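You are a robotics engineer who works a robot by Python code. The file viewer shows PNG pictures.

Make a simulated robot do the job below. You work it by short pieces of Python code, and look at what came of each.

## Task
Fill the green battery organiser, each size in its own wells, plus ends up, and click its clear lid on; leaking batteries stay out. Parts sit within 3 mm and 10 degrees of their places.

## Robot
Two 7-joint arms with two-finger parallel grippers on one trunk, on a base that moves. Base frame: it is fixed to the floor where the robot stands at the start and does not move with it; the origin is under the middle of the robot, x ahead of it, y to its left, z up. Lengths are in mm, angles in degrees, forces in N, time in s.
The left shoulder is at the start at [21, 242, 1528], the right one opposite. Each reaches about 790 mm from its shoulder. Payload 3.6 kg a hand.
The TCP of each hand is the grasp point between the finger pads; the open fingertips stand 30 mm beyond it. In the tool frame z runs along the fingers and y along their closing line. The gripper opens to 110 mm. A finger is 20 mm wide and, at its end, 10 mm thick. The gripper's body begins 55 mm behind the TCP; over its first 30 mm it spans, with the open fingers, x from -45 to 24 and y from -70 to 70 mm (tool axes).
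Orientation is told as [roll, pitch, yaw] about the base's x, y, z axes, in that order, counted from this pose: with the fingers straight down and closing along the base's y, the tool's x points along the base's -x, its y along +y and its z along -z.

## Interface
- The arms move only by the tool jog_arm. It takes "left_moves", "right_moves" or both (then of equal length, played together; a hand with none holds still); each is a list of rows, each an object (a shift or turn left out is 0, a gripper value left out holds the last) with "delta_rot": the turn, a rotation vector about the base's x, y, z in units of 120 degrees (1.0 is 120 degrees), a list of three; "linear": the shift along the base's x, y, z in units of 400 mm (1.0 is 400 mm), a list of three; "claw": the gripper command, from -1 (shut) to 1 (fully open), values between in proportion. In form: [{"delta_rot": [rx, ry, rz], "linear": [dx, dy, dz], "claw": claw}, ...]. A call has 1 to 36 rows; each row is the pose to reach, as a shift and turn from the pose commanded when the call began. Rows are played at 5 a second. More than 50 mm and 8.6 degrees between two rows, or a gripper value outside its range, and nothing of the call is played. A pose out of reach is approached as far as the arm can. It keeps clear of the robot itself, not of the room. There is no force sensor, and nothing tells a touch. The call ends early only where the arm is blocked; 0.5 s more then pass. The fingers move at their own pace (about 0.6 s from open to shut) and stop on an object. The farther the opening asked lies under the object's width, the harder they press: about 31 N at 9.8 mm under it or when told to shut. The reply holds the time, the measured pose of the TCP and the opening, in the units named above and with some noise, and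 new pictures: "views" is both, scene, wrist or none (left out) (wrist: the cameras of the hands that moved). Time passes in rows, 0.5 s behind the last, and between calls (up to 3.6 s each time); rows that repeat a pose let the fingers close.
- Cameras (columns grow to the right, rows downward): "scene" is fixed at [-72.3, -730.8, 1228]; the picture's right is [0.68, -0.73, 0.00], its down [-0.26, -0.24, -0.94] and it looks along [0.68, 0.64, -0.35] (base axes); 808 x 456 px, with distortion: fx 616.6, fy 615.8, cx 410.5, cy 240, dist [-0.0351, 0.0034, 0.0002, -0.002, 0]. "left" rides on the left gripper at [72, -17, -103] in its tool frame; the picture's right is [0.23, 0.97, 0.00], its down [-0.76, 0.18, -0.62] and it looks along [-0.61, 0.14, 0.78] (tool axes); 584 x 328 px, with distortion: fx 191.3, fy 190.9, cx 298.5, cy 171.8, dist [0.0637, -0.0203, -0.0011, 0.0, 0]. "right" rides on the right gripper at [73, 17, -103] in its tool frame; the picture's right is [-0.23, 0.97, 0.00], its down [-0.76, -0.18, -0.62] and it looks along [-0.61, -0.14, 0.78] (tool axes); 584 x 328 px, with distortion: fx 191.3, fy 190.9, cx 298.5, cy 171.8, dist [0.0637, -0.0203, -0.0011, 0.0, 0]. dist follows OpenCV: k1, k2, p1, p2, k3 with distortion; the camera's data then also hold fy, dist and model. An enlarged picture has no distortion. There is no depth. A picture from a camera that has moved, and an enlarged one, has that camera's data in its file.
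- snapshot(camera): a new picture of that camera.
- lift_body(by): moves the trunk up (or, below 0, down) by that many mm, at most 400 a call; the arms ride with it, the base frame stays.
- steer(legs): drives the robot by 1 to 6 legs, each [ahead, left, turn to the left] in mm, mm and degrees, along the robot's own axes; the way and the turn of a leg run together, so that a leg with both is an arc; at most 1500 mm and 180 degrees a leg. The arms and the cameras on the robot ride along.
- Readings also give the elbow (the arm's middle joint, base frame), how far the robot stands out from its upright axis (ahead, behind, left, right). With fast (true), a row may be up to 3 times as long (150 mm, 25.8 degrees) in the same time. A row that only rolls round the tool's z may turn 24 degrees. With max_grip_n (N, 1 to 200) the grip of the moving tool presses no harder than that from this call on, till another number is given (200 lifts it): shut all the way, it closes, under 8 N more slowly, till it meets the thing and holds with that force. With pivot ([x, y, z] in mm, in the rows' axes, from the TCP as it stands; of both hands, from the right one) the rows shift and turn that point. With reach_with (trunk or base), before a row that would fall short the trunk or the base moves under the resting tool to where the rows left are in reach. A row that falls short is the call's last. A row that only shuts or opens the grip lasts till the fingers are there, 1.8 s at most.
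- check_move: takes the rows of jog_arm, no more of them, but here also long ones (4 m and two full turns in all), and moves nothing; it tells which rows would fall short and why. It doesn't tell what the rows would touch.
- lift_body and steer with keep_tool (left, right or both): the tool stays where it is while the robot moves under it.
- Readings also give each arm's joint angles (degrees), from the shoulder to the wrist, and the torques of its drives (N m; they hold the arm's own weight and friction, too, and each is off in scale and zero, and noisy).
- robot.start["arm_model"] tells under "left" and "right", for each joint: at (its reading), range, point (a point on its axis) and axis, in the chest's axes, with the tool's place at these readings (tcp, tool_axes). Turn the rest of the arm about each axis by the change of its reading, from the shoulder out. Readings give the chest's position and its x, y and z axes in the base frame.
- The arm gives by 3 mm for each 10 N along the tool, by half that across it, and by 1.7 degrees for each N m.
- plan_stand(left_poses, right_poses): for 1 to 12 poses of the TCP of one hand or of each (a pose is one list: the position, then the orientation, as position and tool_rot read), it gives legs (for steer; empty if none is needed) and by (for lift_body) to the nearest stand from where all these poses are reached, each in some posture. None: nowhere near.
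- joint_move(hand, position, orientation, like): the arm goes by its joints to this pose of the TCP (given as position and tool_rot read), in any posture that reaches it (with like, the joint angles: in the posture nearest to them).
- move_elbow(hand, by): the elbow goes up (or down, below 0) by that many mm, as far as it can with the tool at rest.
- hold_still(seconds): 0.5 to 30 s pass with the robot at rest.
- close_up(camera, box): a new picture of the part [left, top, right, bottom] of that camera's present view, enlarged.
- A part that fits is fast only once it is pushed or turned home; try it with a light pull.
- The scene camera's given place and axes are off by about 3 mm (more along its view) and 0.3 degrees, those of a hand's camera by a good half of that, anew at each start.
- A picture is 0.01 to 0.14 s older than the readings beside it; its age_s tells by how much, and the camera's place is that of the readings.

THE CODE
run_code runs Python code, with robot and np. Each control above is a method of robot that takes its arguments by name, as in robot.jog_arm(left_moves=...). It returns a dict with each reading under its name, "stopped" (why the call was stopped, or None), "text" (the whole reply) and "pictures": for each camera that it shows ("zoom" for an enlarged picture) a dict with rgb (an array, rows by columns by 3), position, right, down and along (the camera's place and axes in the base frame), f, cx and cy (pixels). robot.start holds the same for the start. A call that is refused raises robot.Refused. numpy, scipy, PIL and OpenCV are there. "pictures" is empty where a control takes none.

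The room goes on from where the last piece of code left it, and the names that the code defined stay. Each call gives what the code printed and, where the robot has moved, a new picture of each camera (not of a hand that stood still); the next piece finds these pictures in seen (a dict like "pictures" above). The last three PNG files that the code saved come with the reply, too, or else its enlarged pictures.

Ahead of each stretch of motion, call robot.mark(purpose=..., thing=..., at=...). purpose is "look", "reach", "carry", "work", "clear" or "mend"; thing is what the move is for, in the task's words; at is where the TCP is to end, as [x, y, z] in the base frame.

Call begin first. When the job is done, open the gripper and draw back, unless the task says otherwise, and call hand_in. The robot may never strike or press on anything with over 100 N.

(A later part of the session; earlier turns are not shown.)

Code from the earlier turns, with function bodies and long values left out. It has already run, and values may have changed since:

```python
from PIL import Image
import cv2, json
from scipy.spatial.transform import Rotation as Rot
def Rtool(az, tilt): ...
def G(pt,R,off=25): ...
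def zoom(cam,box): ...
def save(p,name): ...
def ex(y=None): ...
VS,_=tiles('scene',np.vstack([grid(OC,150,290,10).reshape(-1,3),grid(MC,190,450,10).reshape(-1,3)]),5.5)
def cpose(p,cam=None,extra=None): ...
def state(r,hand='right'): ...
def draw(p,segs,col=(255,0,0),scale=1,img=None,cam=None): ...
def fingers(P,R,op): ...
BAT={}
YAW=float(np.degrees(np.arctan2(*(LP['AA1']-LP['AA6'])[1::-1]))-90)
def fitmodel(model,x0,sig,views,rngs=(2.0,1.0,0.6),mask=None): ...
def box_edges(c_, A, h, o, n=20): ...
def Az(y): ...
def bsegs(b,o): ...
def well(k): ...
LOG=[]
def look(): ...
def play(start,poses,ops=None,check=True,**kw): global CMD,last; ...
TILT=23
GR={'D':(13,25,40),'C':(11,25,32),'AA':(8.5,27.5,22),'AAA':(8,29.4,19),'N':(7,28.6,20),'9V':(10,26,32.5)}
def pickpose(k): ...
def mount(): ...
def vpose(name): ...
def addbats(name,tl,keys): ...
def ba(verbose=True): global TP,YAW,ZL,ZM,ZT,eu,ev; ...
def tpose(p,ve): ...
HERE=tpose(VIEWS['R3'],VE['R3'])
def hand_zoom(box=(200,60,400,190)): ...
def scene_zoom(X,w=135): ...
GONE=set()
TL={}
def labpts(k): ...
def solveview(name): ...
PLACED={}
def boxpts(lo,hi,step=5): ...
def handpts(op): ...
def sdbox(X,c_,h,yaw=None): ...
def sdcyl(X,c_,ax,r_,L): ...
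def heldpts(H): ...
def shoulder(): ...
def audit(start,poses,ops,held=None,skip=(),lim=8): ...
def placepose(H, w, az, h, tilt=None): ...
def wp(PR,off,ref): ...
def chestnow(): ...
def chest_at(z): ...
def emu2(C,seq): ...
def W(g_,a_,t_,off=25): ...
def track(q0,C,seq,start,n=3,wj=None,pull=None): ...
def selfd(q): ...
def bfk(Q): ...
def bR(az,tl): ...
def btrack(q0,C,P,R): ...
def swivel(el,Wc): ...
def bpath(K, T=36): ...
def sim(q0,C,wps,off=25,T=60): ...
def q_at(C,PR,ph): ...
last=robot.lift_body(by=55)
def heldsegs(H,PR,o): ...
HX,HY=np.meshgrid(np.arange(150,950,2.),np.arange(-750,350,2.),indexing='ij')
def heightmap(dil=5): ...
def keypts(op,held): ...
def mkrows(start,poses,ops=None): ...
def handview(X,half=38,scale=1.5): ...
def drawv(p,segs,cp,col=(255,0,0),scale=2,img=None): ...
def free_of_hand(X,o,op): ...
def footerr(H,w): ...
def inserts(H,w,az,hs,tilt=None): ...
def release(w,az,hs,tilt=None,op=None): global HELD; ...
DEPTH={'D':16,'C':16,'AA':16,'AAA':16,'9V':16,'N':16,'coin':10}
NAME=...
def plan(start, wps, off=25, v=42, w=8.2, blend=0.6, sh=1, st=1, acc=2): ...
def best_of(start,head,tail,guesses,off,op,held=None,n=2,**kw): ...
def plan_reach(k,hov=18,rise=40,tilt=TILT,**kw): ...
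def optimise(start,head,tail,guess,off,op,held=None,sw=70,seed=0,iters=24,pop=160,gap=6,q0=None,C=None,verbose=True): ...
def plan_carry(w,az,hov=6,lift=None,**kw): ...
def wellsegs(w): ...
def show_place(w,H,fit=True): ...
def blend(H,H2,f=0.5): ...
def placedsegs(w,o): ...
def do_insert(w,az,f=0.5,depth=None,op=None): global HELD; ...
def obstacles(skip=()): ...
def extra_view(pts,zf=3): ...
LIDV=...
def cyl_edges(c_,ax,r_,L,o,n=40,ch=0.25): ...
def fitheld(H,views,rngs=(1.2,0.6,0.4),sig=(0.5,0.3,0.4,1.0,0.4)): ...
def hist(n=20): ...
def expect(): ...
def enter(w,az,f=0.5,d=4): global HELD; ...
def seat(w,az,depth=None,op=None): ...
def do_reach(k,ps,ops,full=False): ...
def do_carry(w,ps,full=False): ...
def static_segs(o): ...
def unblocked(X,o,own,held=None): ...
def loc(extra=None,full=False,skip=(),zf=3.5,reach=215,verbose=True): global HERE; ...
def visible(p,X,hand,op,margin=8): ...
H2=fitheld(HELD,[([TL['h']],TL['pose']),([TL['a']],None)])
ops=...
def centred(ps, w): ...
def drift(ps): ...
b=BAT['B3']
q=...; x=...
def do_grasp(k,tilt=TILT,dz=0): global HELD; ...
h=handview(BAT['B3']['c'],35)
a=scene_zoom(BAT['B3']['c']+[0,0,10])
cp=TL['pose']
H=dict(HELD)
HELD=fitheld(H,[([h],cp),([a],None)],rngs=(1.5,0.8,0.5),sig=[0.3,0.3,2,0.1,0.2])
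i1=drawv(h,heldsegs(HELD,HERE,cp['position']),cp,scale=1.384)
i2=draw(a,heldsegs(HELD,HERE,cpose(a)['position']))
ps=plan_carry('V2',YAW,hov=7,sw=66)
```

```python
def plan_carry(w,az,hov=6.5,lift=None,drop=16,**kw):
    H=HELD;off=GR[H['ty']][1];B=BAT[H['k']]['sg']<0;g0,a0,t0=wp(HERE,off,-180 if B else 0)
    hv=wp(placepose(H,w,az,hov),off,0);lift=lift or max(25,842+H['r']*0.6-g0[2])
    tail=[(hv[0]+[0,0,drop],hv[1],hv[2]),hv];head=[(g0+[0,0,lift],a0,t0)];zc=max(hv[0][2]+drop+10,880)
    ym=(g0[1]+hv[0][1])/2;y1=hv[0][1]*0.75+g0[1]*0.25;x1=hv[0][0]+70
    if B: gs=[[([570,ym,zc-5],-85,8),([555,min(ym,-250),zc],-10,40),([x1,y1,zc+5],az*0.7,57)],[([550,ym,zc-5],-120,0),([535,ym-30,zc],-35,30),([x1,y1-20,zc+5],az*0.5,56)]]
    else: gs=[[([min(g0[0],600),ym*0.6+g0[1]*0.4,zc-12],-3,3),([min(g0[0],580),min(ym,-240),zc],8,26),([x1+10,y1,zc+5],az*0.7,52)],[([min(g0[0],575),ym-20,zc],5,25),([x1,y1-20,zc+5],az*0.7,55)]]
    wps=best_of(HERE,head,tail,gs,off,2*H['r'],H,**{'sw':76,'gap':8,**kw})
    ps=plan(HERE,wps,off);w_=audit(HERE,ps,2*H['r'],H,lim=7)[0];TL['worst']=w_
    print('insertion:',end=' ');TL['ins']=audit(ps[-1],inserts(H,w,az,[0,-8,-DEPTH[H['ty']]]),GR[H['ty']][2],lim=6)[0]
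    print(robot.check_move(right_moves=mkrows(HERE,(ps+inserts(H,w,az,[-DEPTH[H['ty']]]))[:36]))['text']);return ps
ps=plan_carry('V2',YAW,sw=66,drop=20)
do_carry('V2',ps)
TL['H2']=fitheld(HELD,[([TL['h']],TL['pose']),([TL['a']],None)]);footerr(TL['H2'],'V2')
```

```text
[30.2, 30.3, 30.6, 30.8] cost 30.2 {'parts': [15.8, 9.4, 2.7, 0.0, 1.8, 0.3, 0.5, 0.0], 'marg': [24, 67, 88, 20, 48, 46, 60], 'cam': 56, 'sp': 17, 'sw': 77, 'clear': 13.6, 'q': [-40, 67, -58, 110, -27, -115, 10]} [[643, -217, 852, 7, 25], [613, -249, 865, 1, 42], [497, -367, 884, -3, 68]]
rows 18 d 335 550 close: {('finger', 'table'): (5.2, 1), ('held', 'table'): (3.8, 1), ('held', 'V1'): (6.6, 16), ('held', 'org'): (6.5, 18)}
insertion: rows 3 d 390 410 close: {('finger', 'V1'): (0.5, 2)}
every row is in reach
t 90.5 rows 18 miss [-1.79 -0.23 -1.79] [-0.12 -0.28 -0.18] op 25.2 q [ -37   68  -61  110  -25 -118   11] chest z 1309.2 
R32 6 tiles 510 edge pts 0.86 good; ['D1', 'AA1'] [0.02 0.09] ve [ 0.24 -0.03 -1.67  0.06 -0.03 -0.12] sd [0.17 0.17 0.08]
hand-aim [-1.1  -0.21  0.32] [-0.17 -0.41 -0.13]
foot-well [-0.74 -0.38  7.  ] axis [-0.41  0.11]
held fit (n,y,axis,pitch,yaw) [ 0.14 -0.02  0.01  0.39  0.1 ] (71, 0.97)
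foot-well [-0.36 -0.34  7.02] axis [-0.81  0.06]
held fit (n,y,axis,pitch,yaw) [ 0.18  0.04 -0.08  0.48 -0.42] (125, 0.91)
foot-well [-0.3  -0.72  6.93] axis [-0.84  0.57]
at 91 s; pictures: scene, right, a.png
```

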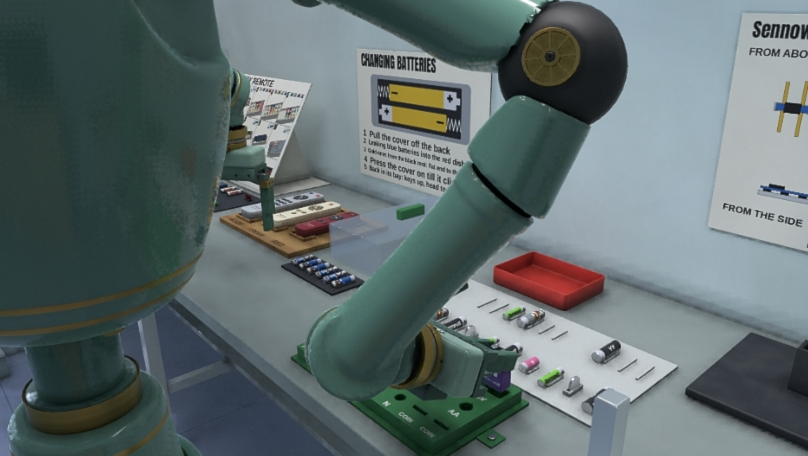

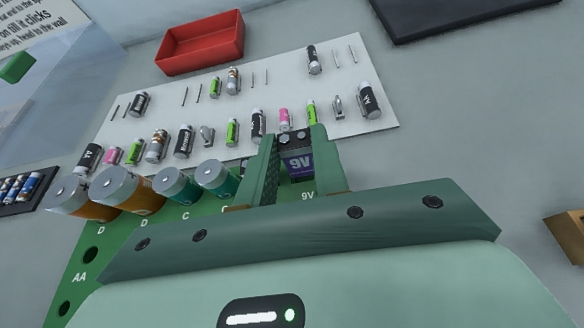

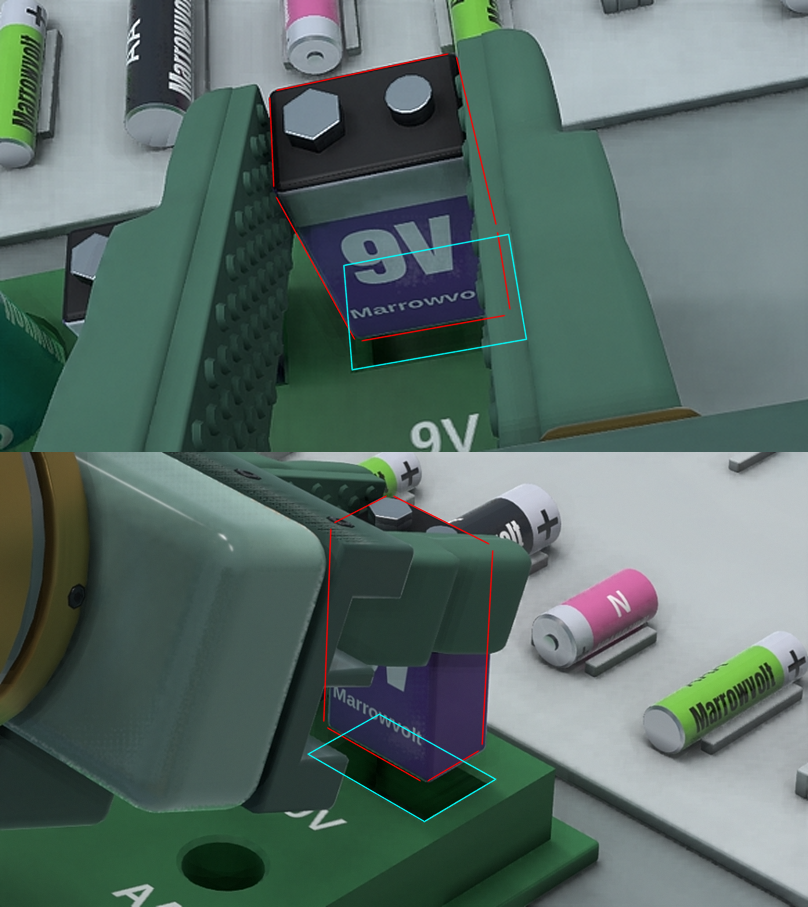

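```python
if enter('V2',YAW,f=0.7):
    seat('V2',YAW,op=29.6)
    ps,ops=plan_reach('B2',hov=17);ps=centred(ps,'V2');print(robot.check_move(right_moves=mkrows(HERE,ps[:36]))['text'])
```

```text
t 92.0 rows 5 miss [-0.13  0.51  0.25] [-0.17  0.34 -0.01] op 25.2 q [ -36   67  -62  109  -26 -115   10] chest z 1309.2 
R33 6 tiles 583 edge pts 0.89 good; ['D1', 'C1', 'AA1'] [0.02 0.19 0.06] ve [ 0.6   0.21 -0.16  0.01  0.   -0.06] sd [0.14 0.14 0.07]
hand-aim [ 0.05  0.12 -0.46] [-0.16  0.3   0.03] torques [ 0.22  0.38  0.45  0.35  0.01 -0.1  -0.07]
foot-well [-0.21 -0.01 -4.58] axis [0.3  0.16]
held fit (n,y,axis,pitch,yaw) [ 0.01 -0.03  0.05 -0.45  0.18] (70, 0.97)
foot-well [-0.46  0.16 -4.53] axis [ 0.73 -0.06]
slip 0.3 OK
t 93.4 rows 6 miss [-0.36  0.5   0.25] [ 0.22 -0.04  0.11] op 29.5 q [ -35   65  -62  106  -27 -114   10] chest z 1309.2 
R34 8 tiles 639 edge pts 0.89 good; ['D1', 'D2', 'C1', 'C2', 'AA1'] [0.01 0.04 0.11 0.07 0.07] ve [ 0.26 -0.48 -0.13  0.05 -0.01 -0.01] sd [0.11 0.13 0.06]
hand-aim [-0.02 -0.03  0.69] [ 0.21 -0.04  0.06]
[28.3, 28.3, 28.3, 28.4] cost 28.3 {'parts': [13.0, 10.3, 2.2, 0.0, 2.3, 0.2, 0.5, 0.0], 'marg': [26, 66, 84, 12, 51, 45, 67], 'cam': 55, 'sp': 16, 'sw': 58, 'clear': 23.1, 'q': [40, 44, -47, 59, 109, -110, -105]} [[484, -339, 882, -9, 52], [551, -265, 859, -12, 32], [602, -211, 842, -9, 9]]
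rows 16 d 301 551 close: {('finger', 'V1'): (1.9, 1), ('finger', 'V2'): (1.3, 1)}
every row is in reach
at 93 s; pictures: scene, right, a.png, b.png
```

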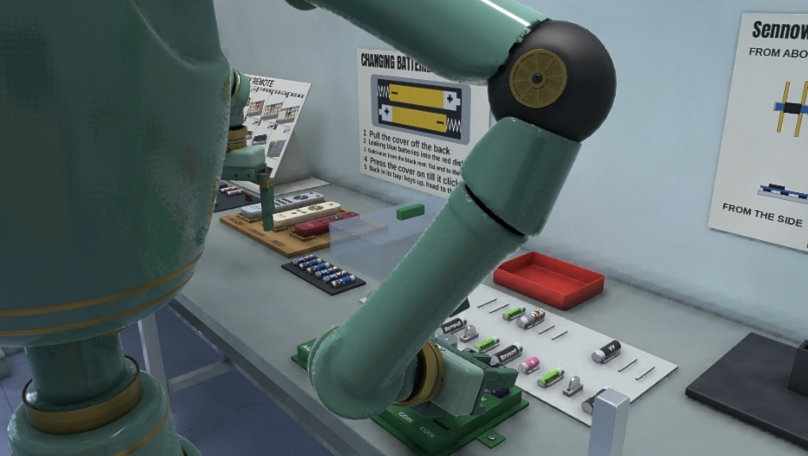

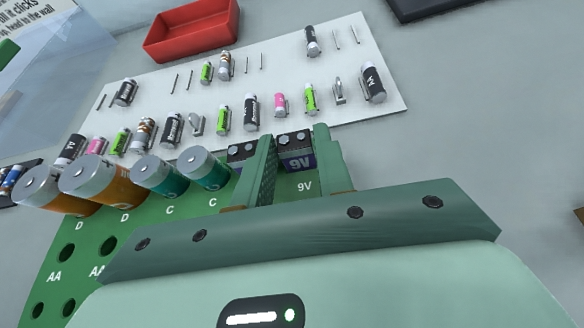

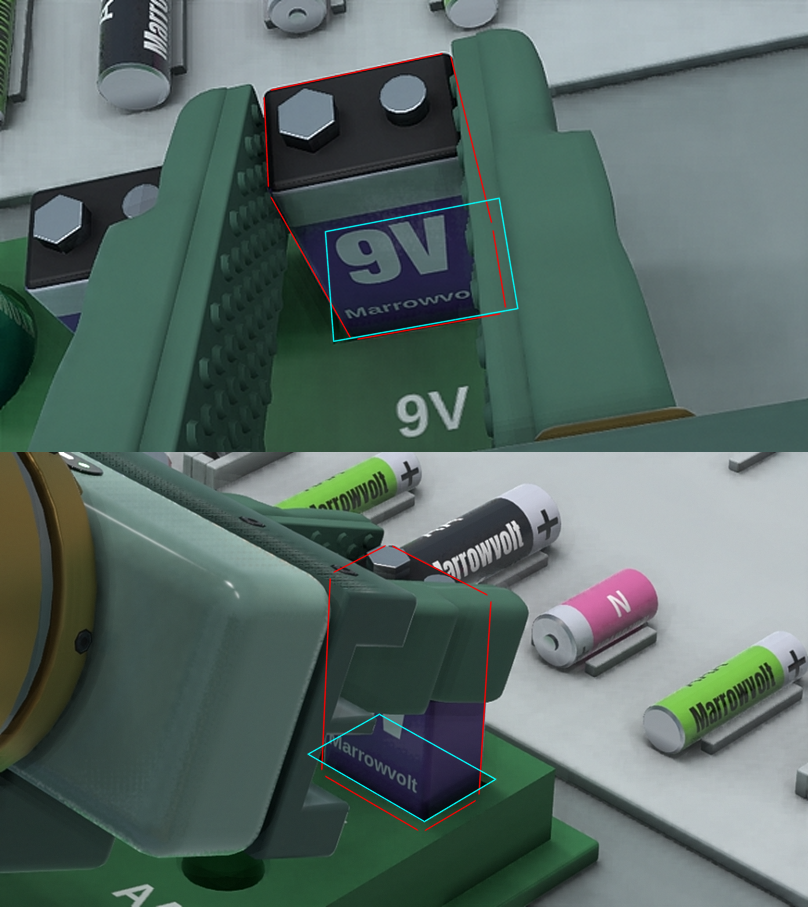

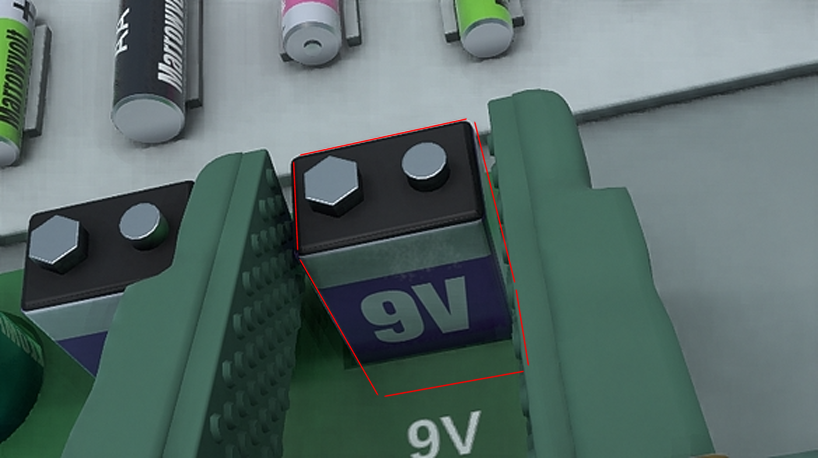

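```python
GR.update(AA=(8.5,28.5,22),AAA=(8,30.2,18.5),N=(6.5,29.7,20))
def refit(k):
    b=BAT[k];x,q=fitmodel(lambda x,o:bsegs({**b,'c':b['c']+np.r_[x[:2],0]},o),[0,0],[1.5,1.5],[(TL['last'],TL['pose'])],(1.2,0.6,0.4),mask=lambda X,o,tl:free_of_hand(X,o,last['right_opening']))
    print('refit',k,x,q)
    if q[1]>0.7 and q[0]>50: b['c']=b['c']+np.r_[x[:2],0]*0.7
do_reach('B2',ps,ops);refit('B2')
assert np.abs(HERE[0]-ps[-1][0]).max()<3.0
do_grasp('B2')
assert abs(last['right_opening']-13.2)<1.2
ps=plan_carry('AA1',40)
```

```text
t 97.1 rows 16 miss [-0.64  0.11 -0.15] [-0.08  0.05  0.09] op 22.6 q [  40   44  -47   60  109 -110 -104] chest z 1309.2 
R35 6 tiles 547 edge pts 0.85 good; [] [] ve [-0.27 -0.71 -0.6  -0.02  0.1  -0.07] sd [0.14 0.13 0.11]
hand-aim [-0.79  0.16  0.36] [-0.06  0.1   0.19]
refit B2 [-0.47  0.01] (128, 0.91)
t 98.9 rows 6 miss [ 0.4   0.15 -0.25] [ 0.19 -0.13 -0.36] op 13.1 q [  40   42  -47   56  107 -108 -108] chest z 1309.2 
R36 7 tiles 372 edge pts 0.84 good; [] [] ve [-0.28  0.5   0.05  0.01  0.01 -0.05] sd [0.17 0.14 0.13]
hand-aim [-0.06  0.12  0.29] [ 0.26 -0.15 -0.29]
in hand [-14.16   0.38  34.77] [ 0.92 -0.01 -0.39]
held fit (n,y,axis,pitch,yaw) [ 0.2   0.23  0.06  0.02 -0.22] (75, 0.83)
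[25.5, 25.5, 25.5, 25.6] cost 25.5 {'parts': [14.5, 8.7, 2.0, 0.0, 0.0, 0.2, 0.2, 0.0], 'marg': [47, 64, 72, 11, 52, 52, 64], 'cam': 90, 'sp': 16, 'sw': 83, 'clear': 15.9, 'q': [-18, 64, -75, 116, -65, -81, -32]} [[605, -158, 856, 2, 9], [536, -145, 876, 13, 44], [449, -139, 898, 31, 62]]
rows 17 d 295 558 close: {('finger', 'table'): (5.5, 1), ('held', 'table'): (3.2, 1), ('held', 'D1'): (6.2, 15), ('held', 'org'): (6.5, 17)}
insertion: rows 3 d 367 389 close: {}
every row is in reach
at 99 s; pictures: scene, right, c.png
```

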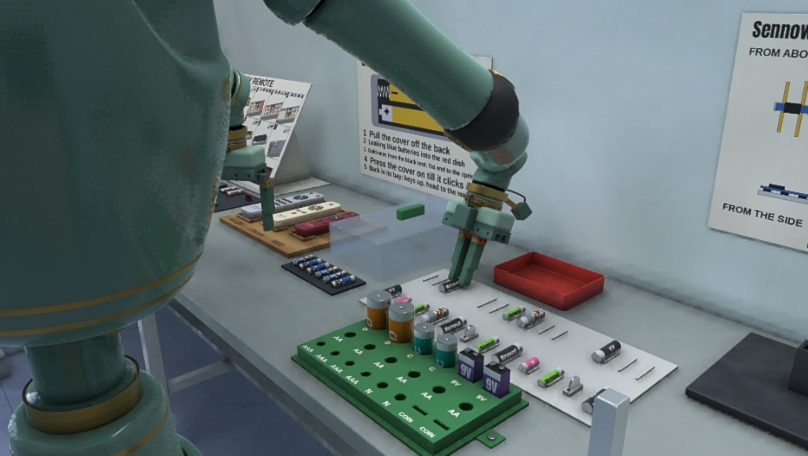

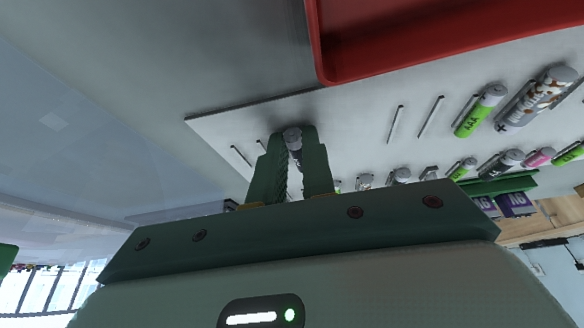

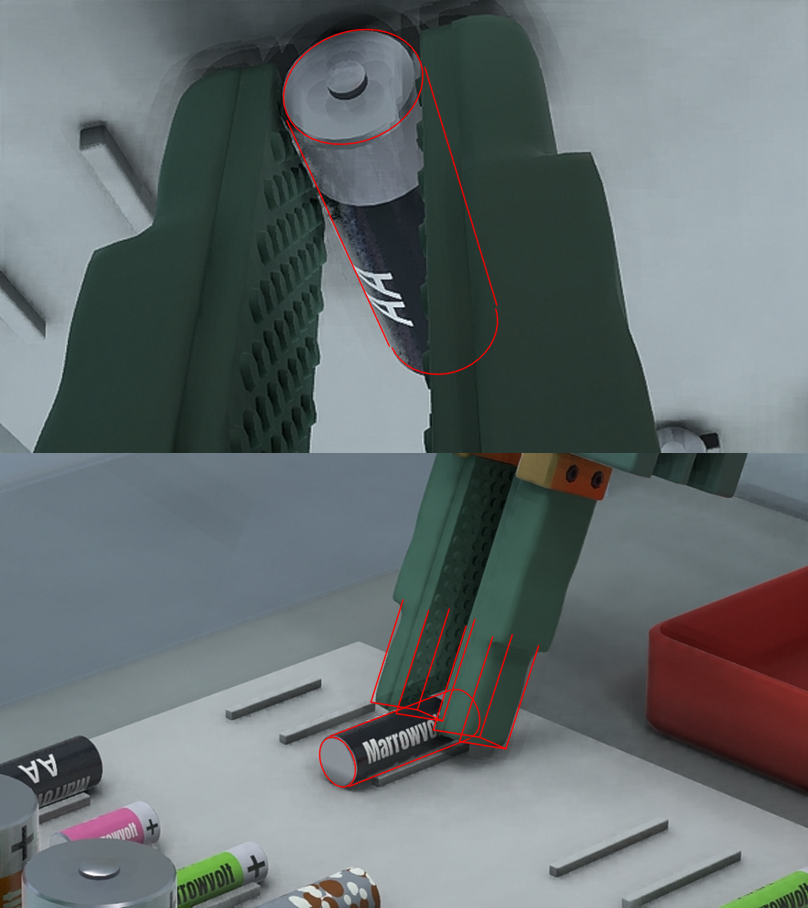

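```python
_hm0=heightmap
def heightmap(dil=5):
    H=_hm0(dil)
    for w,(ty,r_,L,zb) in PLACED.items():
        if ty=='coin': continue
        c_=well(w);s=np.hypot(HX-c_[0],HY-c_[1])<(r_ if ty!='9V' else 15)+11;H[s]=np.maximum(H[s],zb+L+2)
    return H
ps=plan_carry('AA1',40)
print(np.array([p[0] for p in ps]).round(0).astype(int).tolist())
```

```text
[25.6, 25.6, 25.6, 25.6] cost 25.6 {'parts': [14.5, 8.8, 2.1, 0.0, 0.0, 0.2, 0.2, 0.0], 'marg': [47, 64, 71, 10, 52, 52, 64], 'cam': 90, 'sp': 16, 'sw': 83, 'clear': 12.6, 'q': [-18, 65, -76, 116, -65, -81, -31]} [[605, -156, 856, 2, 9], [533, -143, 876, 13, 43], [448, -136, 898, 30, 62]]
rows 17 d 293 558 close: {('finger', 'table'): (5.5, 1), ('held', 'table'): (3.2, 1), ('held', 'org'): (6.5, 17)}
insertion: rows 3 d 367 389 close: {}
every row is in reach
[[670, -157, 847], [668, -157, 864], [657, -157, 875], [641, -156, 878], [624, -156, 881], [607, -156, 884], [589, -155, 886], [570, -153, 890], [551, -151, 892], [532, -149, 895], [510, -148, 898], [484, -148, 902], [457, -148, 906], [430, -154, 908], [403, -172, 899], [390, -185, 885], [388, -187, 877]]
at 99 s; pictures: scene
```

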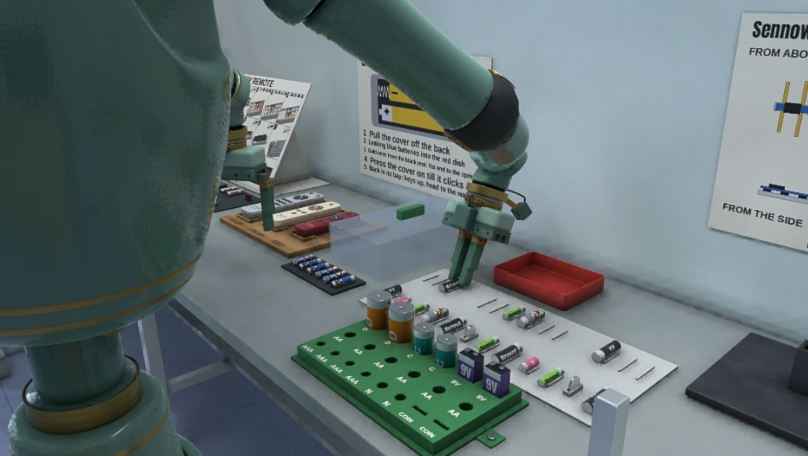

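```python
do_carry('AA1',ps)
```

```text
t 102.7 rows 17 miss [ 0.28  0.78 -1.05] [-0.21  0.05 -0.54] op 13.1 q [-18  64 -75 116 -64 -82 -32] chest z 1309.2 
R37 6 tiles 445 edge pts 0.89 good; ['D2'] [0.26] ve [ 0.1   1.2  -0.58 -0.03 -0.05 -0.02] sd [0.17 0.18 0.14]
hand-aim [-1.85  0.76 -0.27] [-0.17  0.06 -0.52]
foot-well [-1.66  0.31  6.16] axis [-0.08  0.33]
held fit (n,y,axis,pitch,yaw) [ 0.31 -0.1   0.15 -1.52 -0.03] (71, 0.86)
foot-well [-2.28 -0.1   6.33] axis [1.08 1.32]
at 103 s; pictures: scene, right, a.png
```

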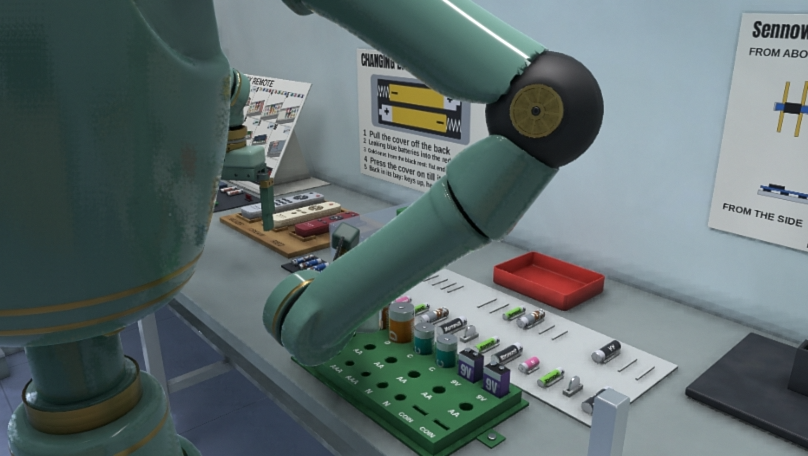

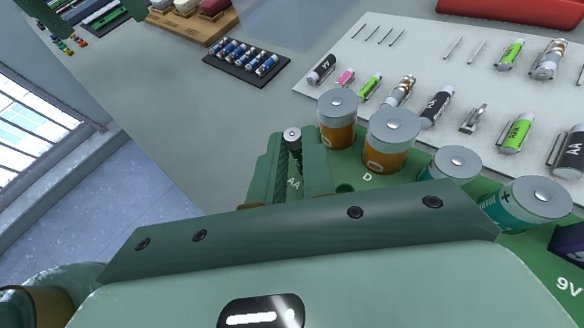

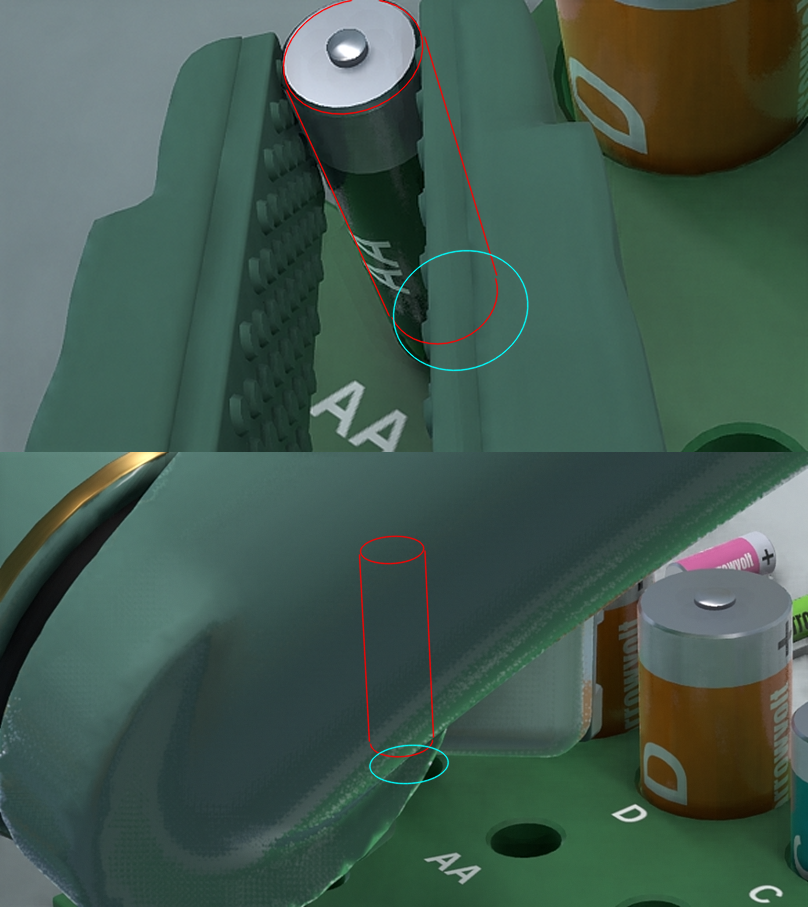

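```python
A=np.array(Image.open('c.png'))[:453];B=np.array(Image.open('a.png'))[:453]
A=A[31:31+370,250:520];B=B[0:370,250:520]
gam=lambda I:(255*(I/255.)**0.6).astype(np.uint8)
save(cv2.resize(np.hstack([gam(A),gam(B)]),None,fx=2,fy=2,interpolation=cv2.INTER_CUBIC),'b.png')
```

```text
at 103 s; pictures: b.png
```

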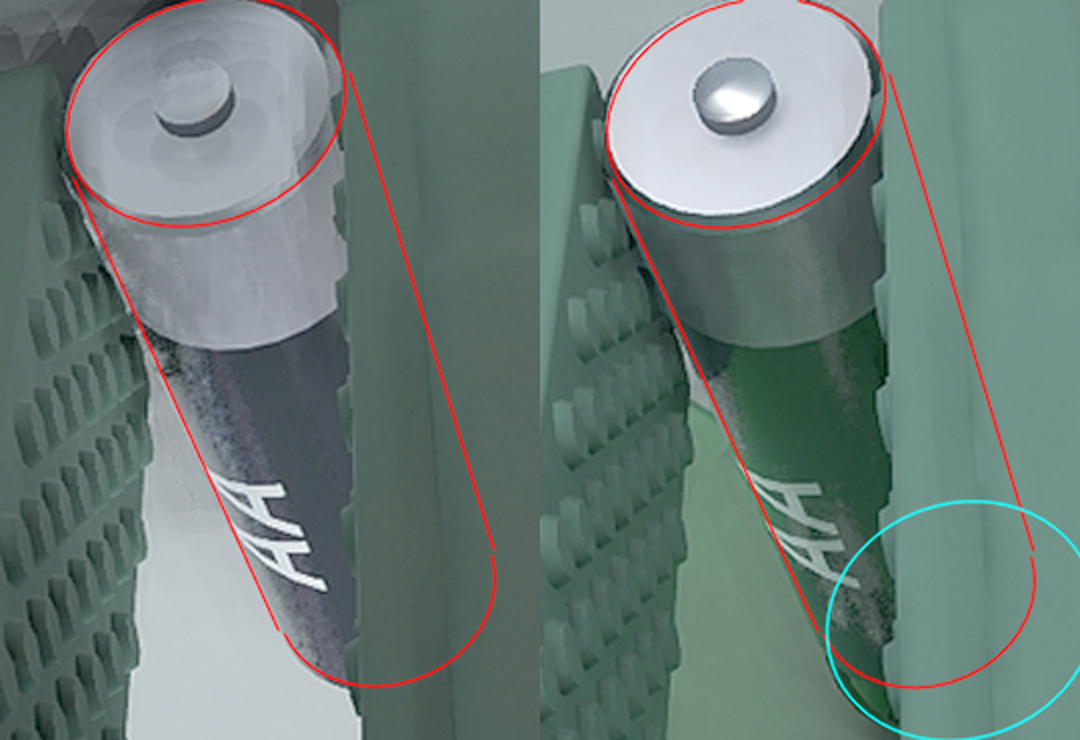

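```python
def square(H):
    H=dict(H);H['c']=H['c']*[1,0,1];a_=H['ax']*[1,0,1];H['ax']=a_/np.linalg.norm(a_);return H
print(last['clock'],HELD['c'],HELD['ax'],TL['H2']['c'],TL['H2']['ax'])
HELD=square(blend(HELD,TL['H2'],0.35));footerr(HELD,'AA1')
ok=enter('AA1',40,f=0)
if ok:
    seat('AA1',40)
    ps,ops=plan_reach('F1',hov=17);ps=centred(ps,'AA1');print(robot.check_move(right_moves=mkrows(HERE,ps[:36]))['text'])
```

```text
102.7 [-14.03   0.29  34.94] [ 0.92 -0.   -0.39] [-13.92   0.2   34.79] [ 0.93 -0.   -0.36]
foot-well [-2.1   0.44  6.22] axis [0.47 0.5 ]
t 104.1 rows 5 miss [ 0.71 -0.74 -0.72] [ 0.02 -0.08  0.33] op 13.1 q [-17  63 -76 113 -66 -81 -30] chest z 1309.2 
R38 5 tiles 435 edge pts 0.9 good; ['D2'] [0.17] ve [-0.   -0.2  -0.61  0.   -0.06 -0.03] sd [0.16 0.16 0.14]
hand-aim [ 0.13 -0.48  0.16] [ 0.05 -0.07  0.37] torques [-0.4   0.37  0.42  0.3   0.14 -0.26 -0.12]
foot-well [ 0.08 -0.31 -3.8 ] axis [-0.07 -0.05]
held fit (n,y,axis,pitch,yaw) [ 0.17  0.15 -0.09 -1.31 -0.22] (73, 0.81)
foot-well [-0.28 -1.01 -3.89] axis [0.79 0.97]
slip 0.8 OK
t 105.6 rows 6 miss [ 1.17 -0.74 -0.37] [ 0.14 -0.09 -0.16] op 22.1 q [-17  61 -75 110 -66 -81 -29] chest z 1309.2 
R39 6 tiles 400 edge pts 0.88 good; ['D2'] [0.17] ve [-0.16  0.23  0.6  -0.04 -0.07 -0.07] sd [0.15 0.15 0.15]
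hand-aim [ 0.62  0.04 -0.33] [ 0.14 -0.06 -0.08]
[45.0, 45.3, 45.6, 45.6] cost 45.0 {'parts': [32.7, 9.4, 2.2, 0.3, 0.0, 0.0, 0.4, 0.0], 'marg': [46, 52, 71, 8, 89, 54, 48], 'cam': 78, 'sp': 15, 'sw': 59, 'clear': 12.4, 'q': [5, 44, -46, 119, 40, -105, 122]} [[478, -225, 897, 25, 55], [516, -254, 872, 1, 32], [510, -234, 888, -140, -17]]
rows 35 d 281 391 close: {('finger', 'AA1'): (3.3, 2)}
every row is in reach
at 106 s; pictures: scene, right, a.png, b.png
```

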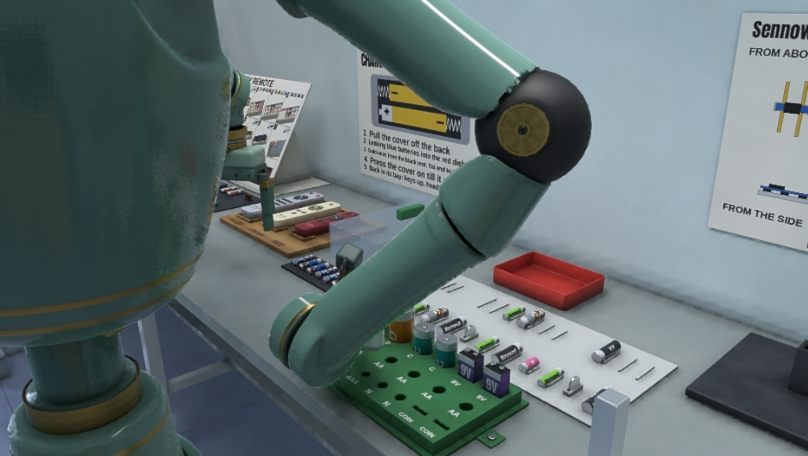

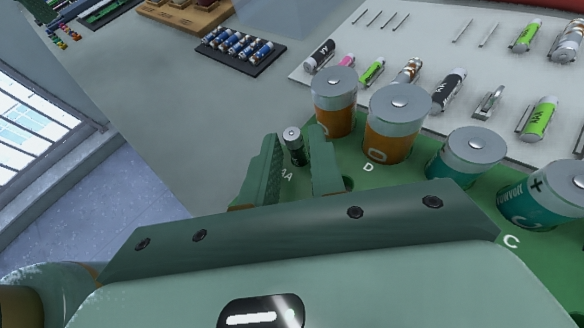

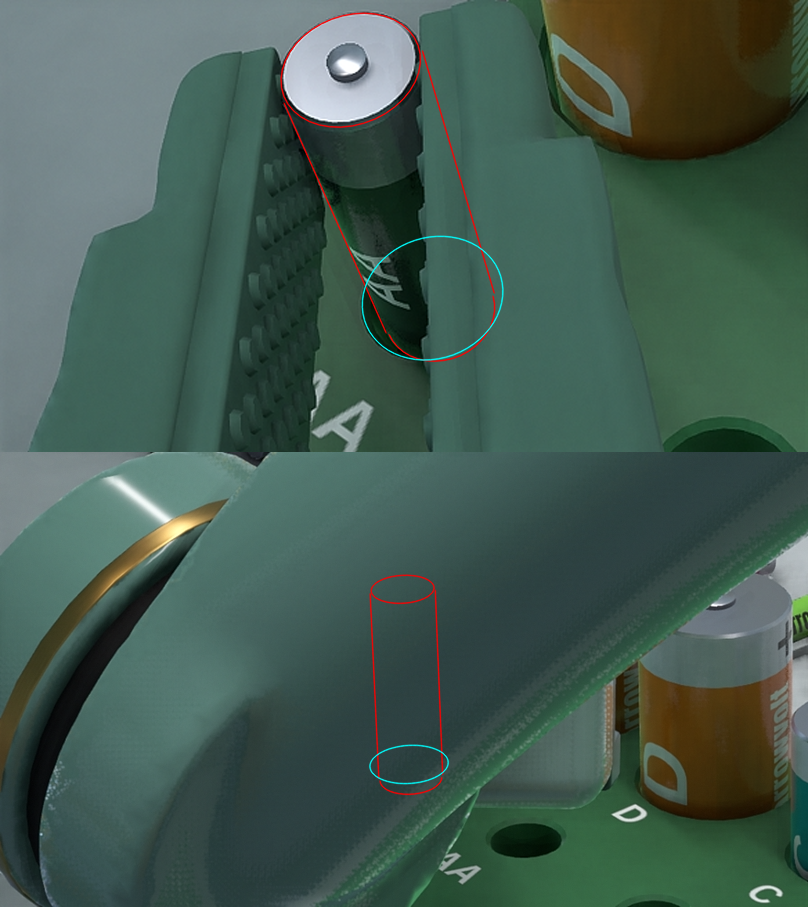

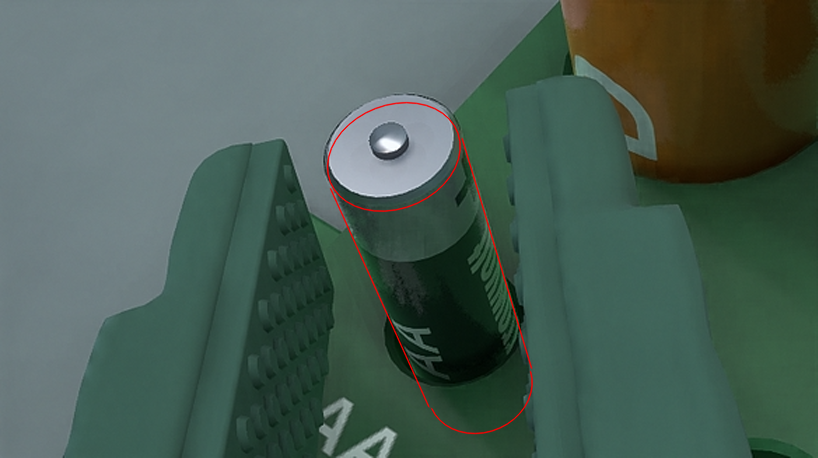

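```python
HB=[246,116,346,182]
def slipview():
    A=TL['gz']['rgb'];B=zoom('right',HB)['rgb'];gam=lambda I:(255*(I/255.)**0.6).astype(np.uint8)
    A,B=gam(A[:,170:420]),gam(B[:,170:420]);g=lambda I:cv2.cvtColor(I,cv2.COLOR_RGB2GRAY).astype(float)
    def nrm(I): I=g(I);I=I-cv2.GaussianBlur(I,(0,0),5);return np.clip(128+I*60/I.std()*0.6,0,255)
    mix=np.stack([nrm(A),nrm(B),nrm(B)],-1).astype(np.uint8)
    save(cv2.resize(np.hstack([A,B,mix]),None,fx=1.5,fy=1.5,interpolation=cv2.INTER_CUBIC),'b.png')
def fetch(k,w,az,ps,ops,**kw):
    global HELD
    do_reach(k,ps,ops);refit(k)
    assert np.abs(HERE[0]-ps[-1][0]).max()<3.0
    do_grasp(k);TL['gz']=zoom('right',HB);HELD=square(HELD)
    assert abs(last['right_opening']-(2*BAT[k]['r']-1.25))<1.0,'opening'
    return plan_carry(w,az,**kw)
def carry(w,ps):
    bad={k:v for k,v in TL['worst'].items() if k[1] not in('table','org') and v[0]<5.5};assert not bad,bad
    assert all(v[0]>2 for v in TL['ins'].values()),TL['ins']
    do_carry(w,ps);slipview()
gp,az,off,op=pickpose('F1');audit(ps[-1],[G(gp,Rtool(az,-TILT),off)],op,lim=14)
ps=fetch('F1','AA2',40,ps,ops)
```

```text
rows 1 d 353 367 close: {('finger', 'table'): (1.9, 1), ('finger', 'F1'): (3.8, 1), ('finger', 'F2'): (10.1, 1)}
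t 113.0 rows 35 miss [ 1.83 -0.56  0.55] [-0.1  -0.13  0.09] op 22.1 q [   8   45  -48  120   41 -105  124] chest z 1307.6 
R40 5 tiles 419 edge pts 0.89 good; ['D1'] [0.13] ve [-0.18  0.41 -0.9  -0.01  0.    0.  ] sd [0.12 0.13 0.13]
hand-aim [ 0.57 -0.08  1.32] [-0.11 -0.17  0.08]
refit F1 [ 0.12 -0.06] (122, 0.96)
t 114.6 rows 6 miss [ 0.6  -1.35 -1.17] [0.28 0.31 0.06] op 12.6 q [   7   44  -49  117   38 -100  123] chest z 1307.6 
R41 5 tiles 339 edge pts 0.86 good; [] [] ve [ 0.08 -0.45 -0.26 -0.01  0.01 -0.02] sd [0.13 0.14 0.18]
hand-aim [-0.15 -0.34 -0.33] [0.28 0.33 0.1 ]
in hand [-14.72   0.2   34.21] [ 0.92  0.   -0.38]
held fit (n,y,axis,pitch,yaw) [-0.15  0.12 -0.17 -0.01 -0.09] (75, 0.87)
[44.7, 44.9, 45.3, 45.3] cost 44.7 {'parts': [32.0, 8.7, 2.0, 0.2, 0.0, 0.0, 1.4, 0.0], 'marg': [67, 67, 43, 8, 83, 49, 47], 'cam': 65, 'sp': 13, 'sw': 95, 'clear': 17.4, 'q': [2, 68, -104, 113, -58, -98, -18]} [[533, -200, 881, -66, 7], [551, -211, 898, 6, 51], [440, -215, 933, 29, 64]]
rows 34 d 282 379 close: {('finger', 'table'): (4.9, 1), ('held', 'table'): (3.6, 1), ('held', 'D2'): (6.0, 32), ('held', 'org'): (6.5, 34)}
insertion: rows 3 d 379 400 close: {}
every row is in reach
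at 115 s; pictures: scene, right, c.png
```

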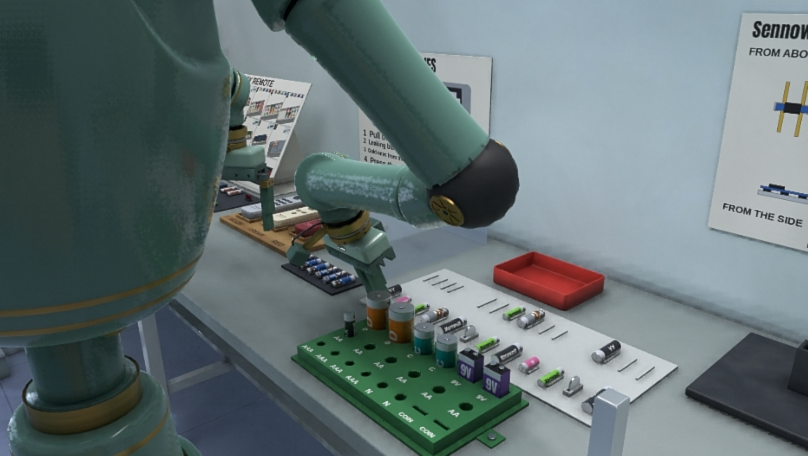

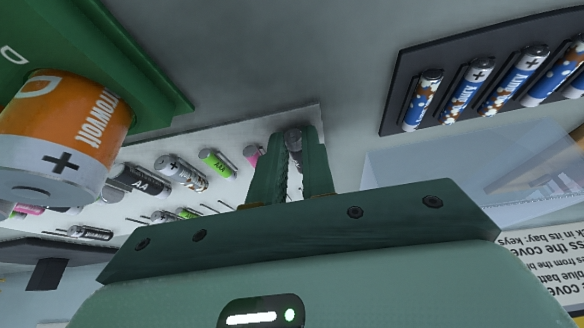

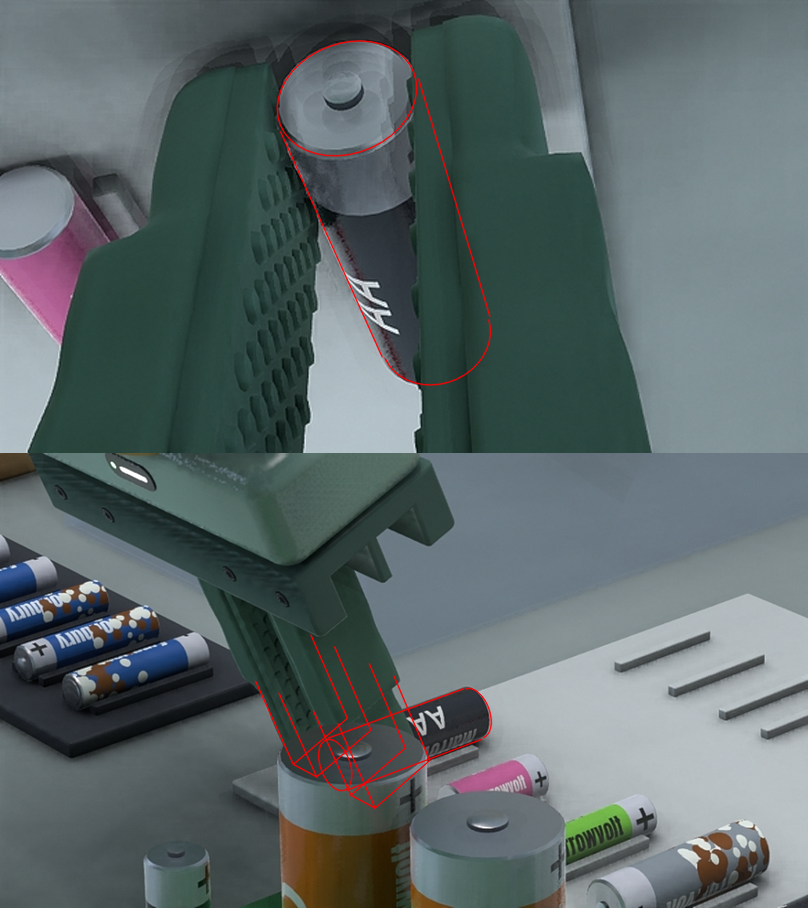

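```python
robot.mark(purpose='carry',thing='AA battery',at=(HERE[0]+[0,0,45]).tolist())
last=robot.lift_body(by=45);print(last['right_position'],last['right_joint angles'],last['chest position'],last['left_position'],last['stopped'])
LOG.append(dict(cmd=None,read=state(last),q=last['right_joint angles'],tq=last['right_joint torques'],t=last['clock'],op=last['right_opening']))
loc(extra=HERE[0]+[0,0,45]+heldpts(HELD)@HERE[1].T)
EM=np.array([l['true'][0]-l['cmd'][0] for l in LOG[4:] if l.get('cmd') is not None and 'true' in l]);print(EM.mean(0),EM.std(0))
CMD=(HERE[0]-EM.mean(0),HERE[1]);LOG[-1]['cmd']=CMD;print(HERE[0],shoulder())
ps=plan_carry('AA2',40,lift=4,drop=38)
print(np.array([p[0] for p in ps]).round(0).astype(int).tolist())
```

```text
[523.9, -96.5, 881.0] [-12.1, 17.6, -16.5, 115.4, 24.2, -100.8, 89.1] [127.0, -16.5, 1352.6] [426.9, 131.0, 975.7] None
R42 4 tiles 416 edge pts 0.93 good; [] [] ve [-0.16 -0.92 -0.63  0.02  0.02  0.02] sd [0.13 0.17 0.15]
[-0.81 -0.36  0.22] [0.92 0.52 0.71]
[523.41 -97.06 880.83] [ 265.03 -215.51 1352.11]
[41.4, 41.4, 41.7, 41.8] cost 41.4 {'parts': [31.8, 7.1, 1.9, 0.0, 0.0, 0.0, 0.5, 0.0], 'marg': [51, 40, 63, 10, 88, 46, 83], 'cam': 66, 'sp': 14, 'sw': 86, 'clear': 17.3, 'q': [-13, 63, -84, 103, -66, -86, -18]} [[511, -177, 896, -61, 8], [518, -194, 916, 2, 42], [443, -214, 929, 29, 61]]
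rows 34 d 291 420 close: {('held', 'org'): (6.5, 34)}
insertion: rows 3 d 420 442 close: {}
every row is in reach
[[523, -100, 885], [523, -106, 889], [522, -112, 891], [522, -118, 894], [522, -124, 896], [522, -129, 899], [521, -134, 902], [521, -138, 904], [521, -143, 906], [520, -147, 909], [519, -151, 911], [518, -155, 914], [517, -159, 916], [515, -163, 918], [513, -167, 920], [511, -171, 923], [510, -174, 925], [508, -175, 927], [507, -176, 929], [506, -177, 930], [505, -179, 932], [503, -182, 933], [502, -185, 934], [500, -188, 936], [498, -192, 937], [489, -197, 938], [471, -204, 939], [453, -212, 941], [434, -219, 941], [415, -225, 936], [394, -228, 921], [385, -229, 902], [385, -229, 885], [385, -229, 878]]
at 116 s; pictures: scene, right, left, 805_zoom.png, 806_zoom.png, 807_zoom.png
```

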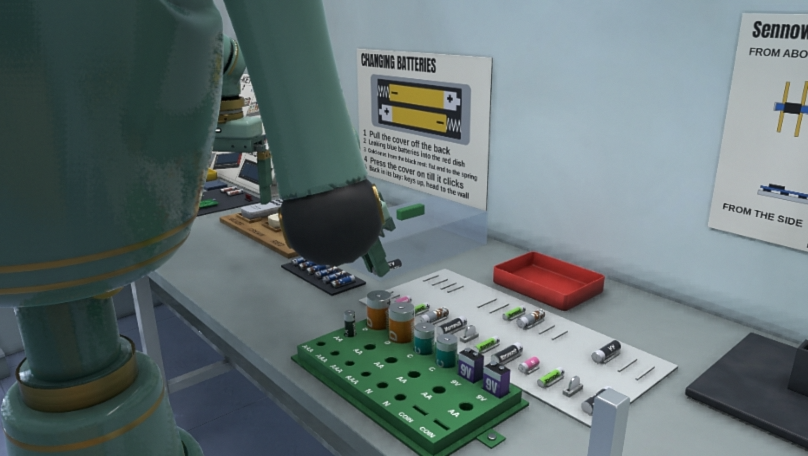

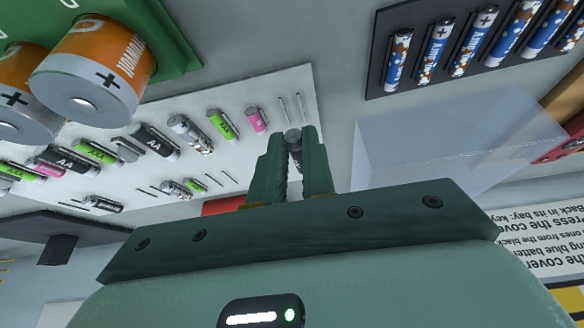

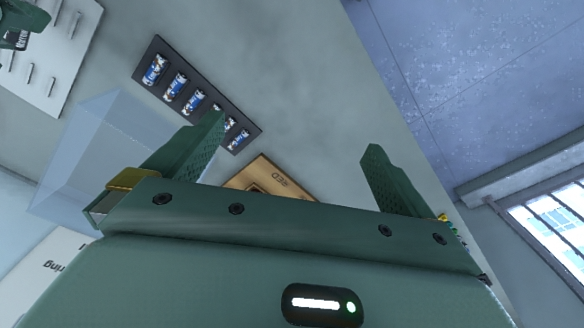

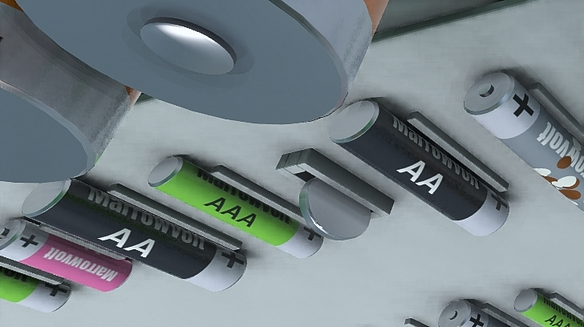

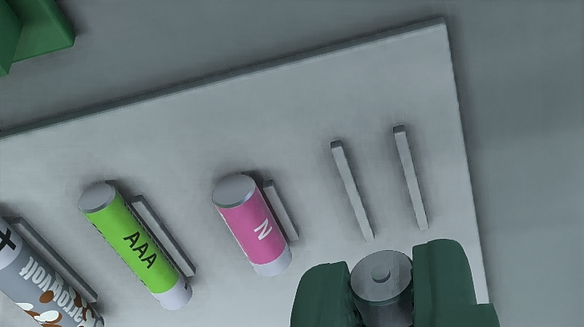

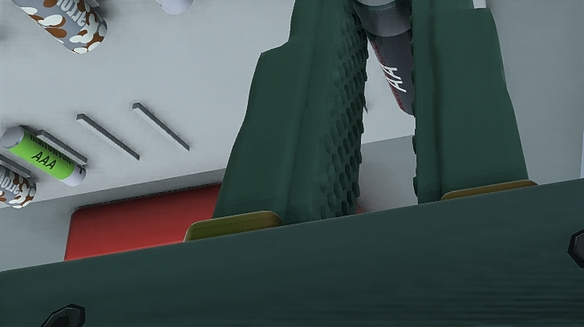

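```python
lidpts=np.vstack([np.linspace(a_+[z],b_+[z],14) for z in (800,867) for a_,b_ in (([591,-43],[857,-70]),([591,-43],[605,103]),([605,103],[871,76]),([857,-70],[871,76]))])
LIDV.append(extra_view(lidpts[visible(look(),lidpts,HERE,13)],3.5))
carry('AA2',ps)
```

```text
t 123.0 rows 34 miss [-3.5  -0.74 -0.49] [-0.11  0.56 -0.19] op 12.6 q [-14  62 -84 103 -66 -86 -18] chest z 1353.1 
R43 6 tiles 504 edge pts 0.9 good; ['C1', 'T1'] [0.12 0.07] ve [ 0.07  0.53  0.42  0.04 -0.09 -0.07] sd [0.16 0.13 0.1 ]
hand-aim [-2.3   0.27 -0.54] [-0.    0.49 -0.08]
foot-well [-2.71  0.24  5.79] axis [0.49 0.  ]
held fit (n,y,axis,pitch,yaw) [ 0.19  0.21  0.02 -0.09 -0.41] (64, 0.89)
foot-well [-2.3  -0.06  5.81] axis [0.29 0.37]
at 123 s; pictures: scene, right, a.png, b.png
```

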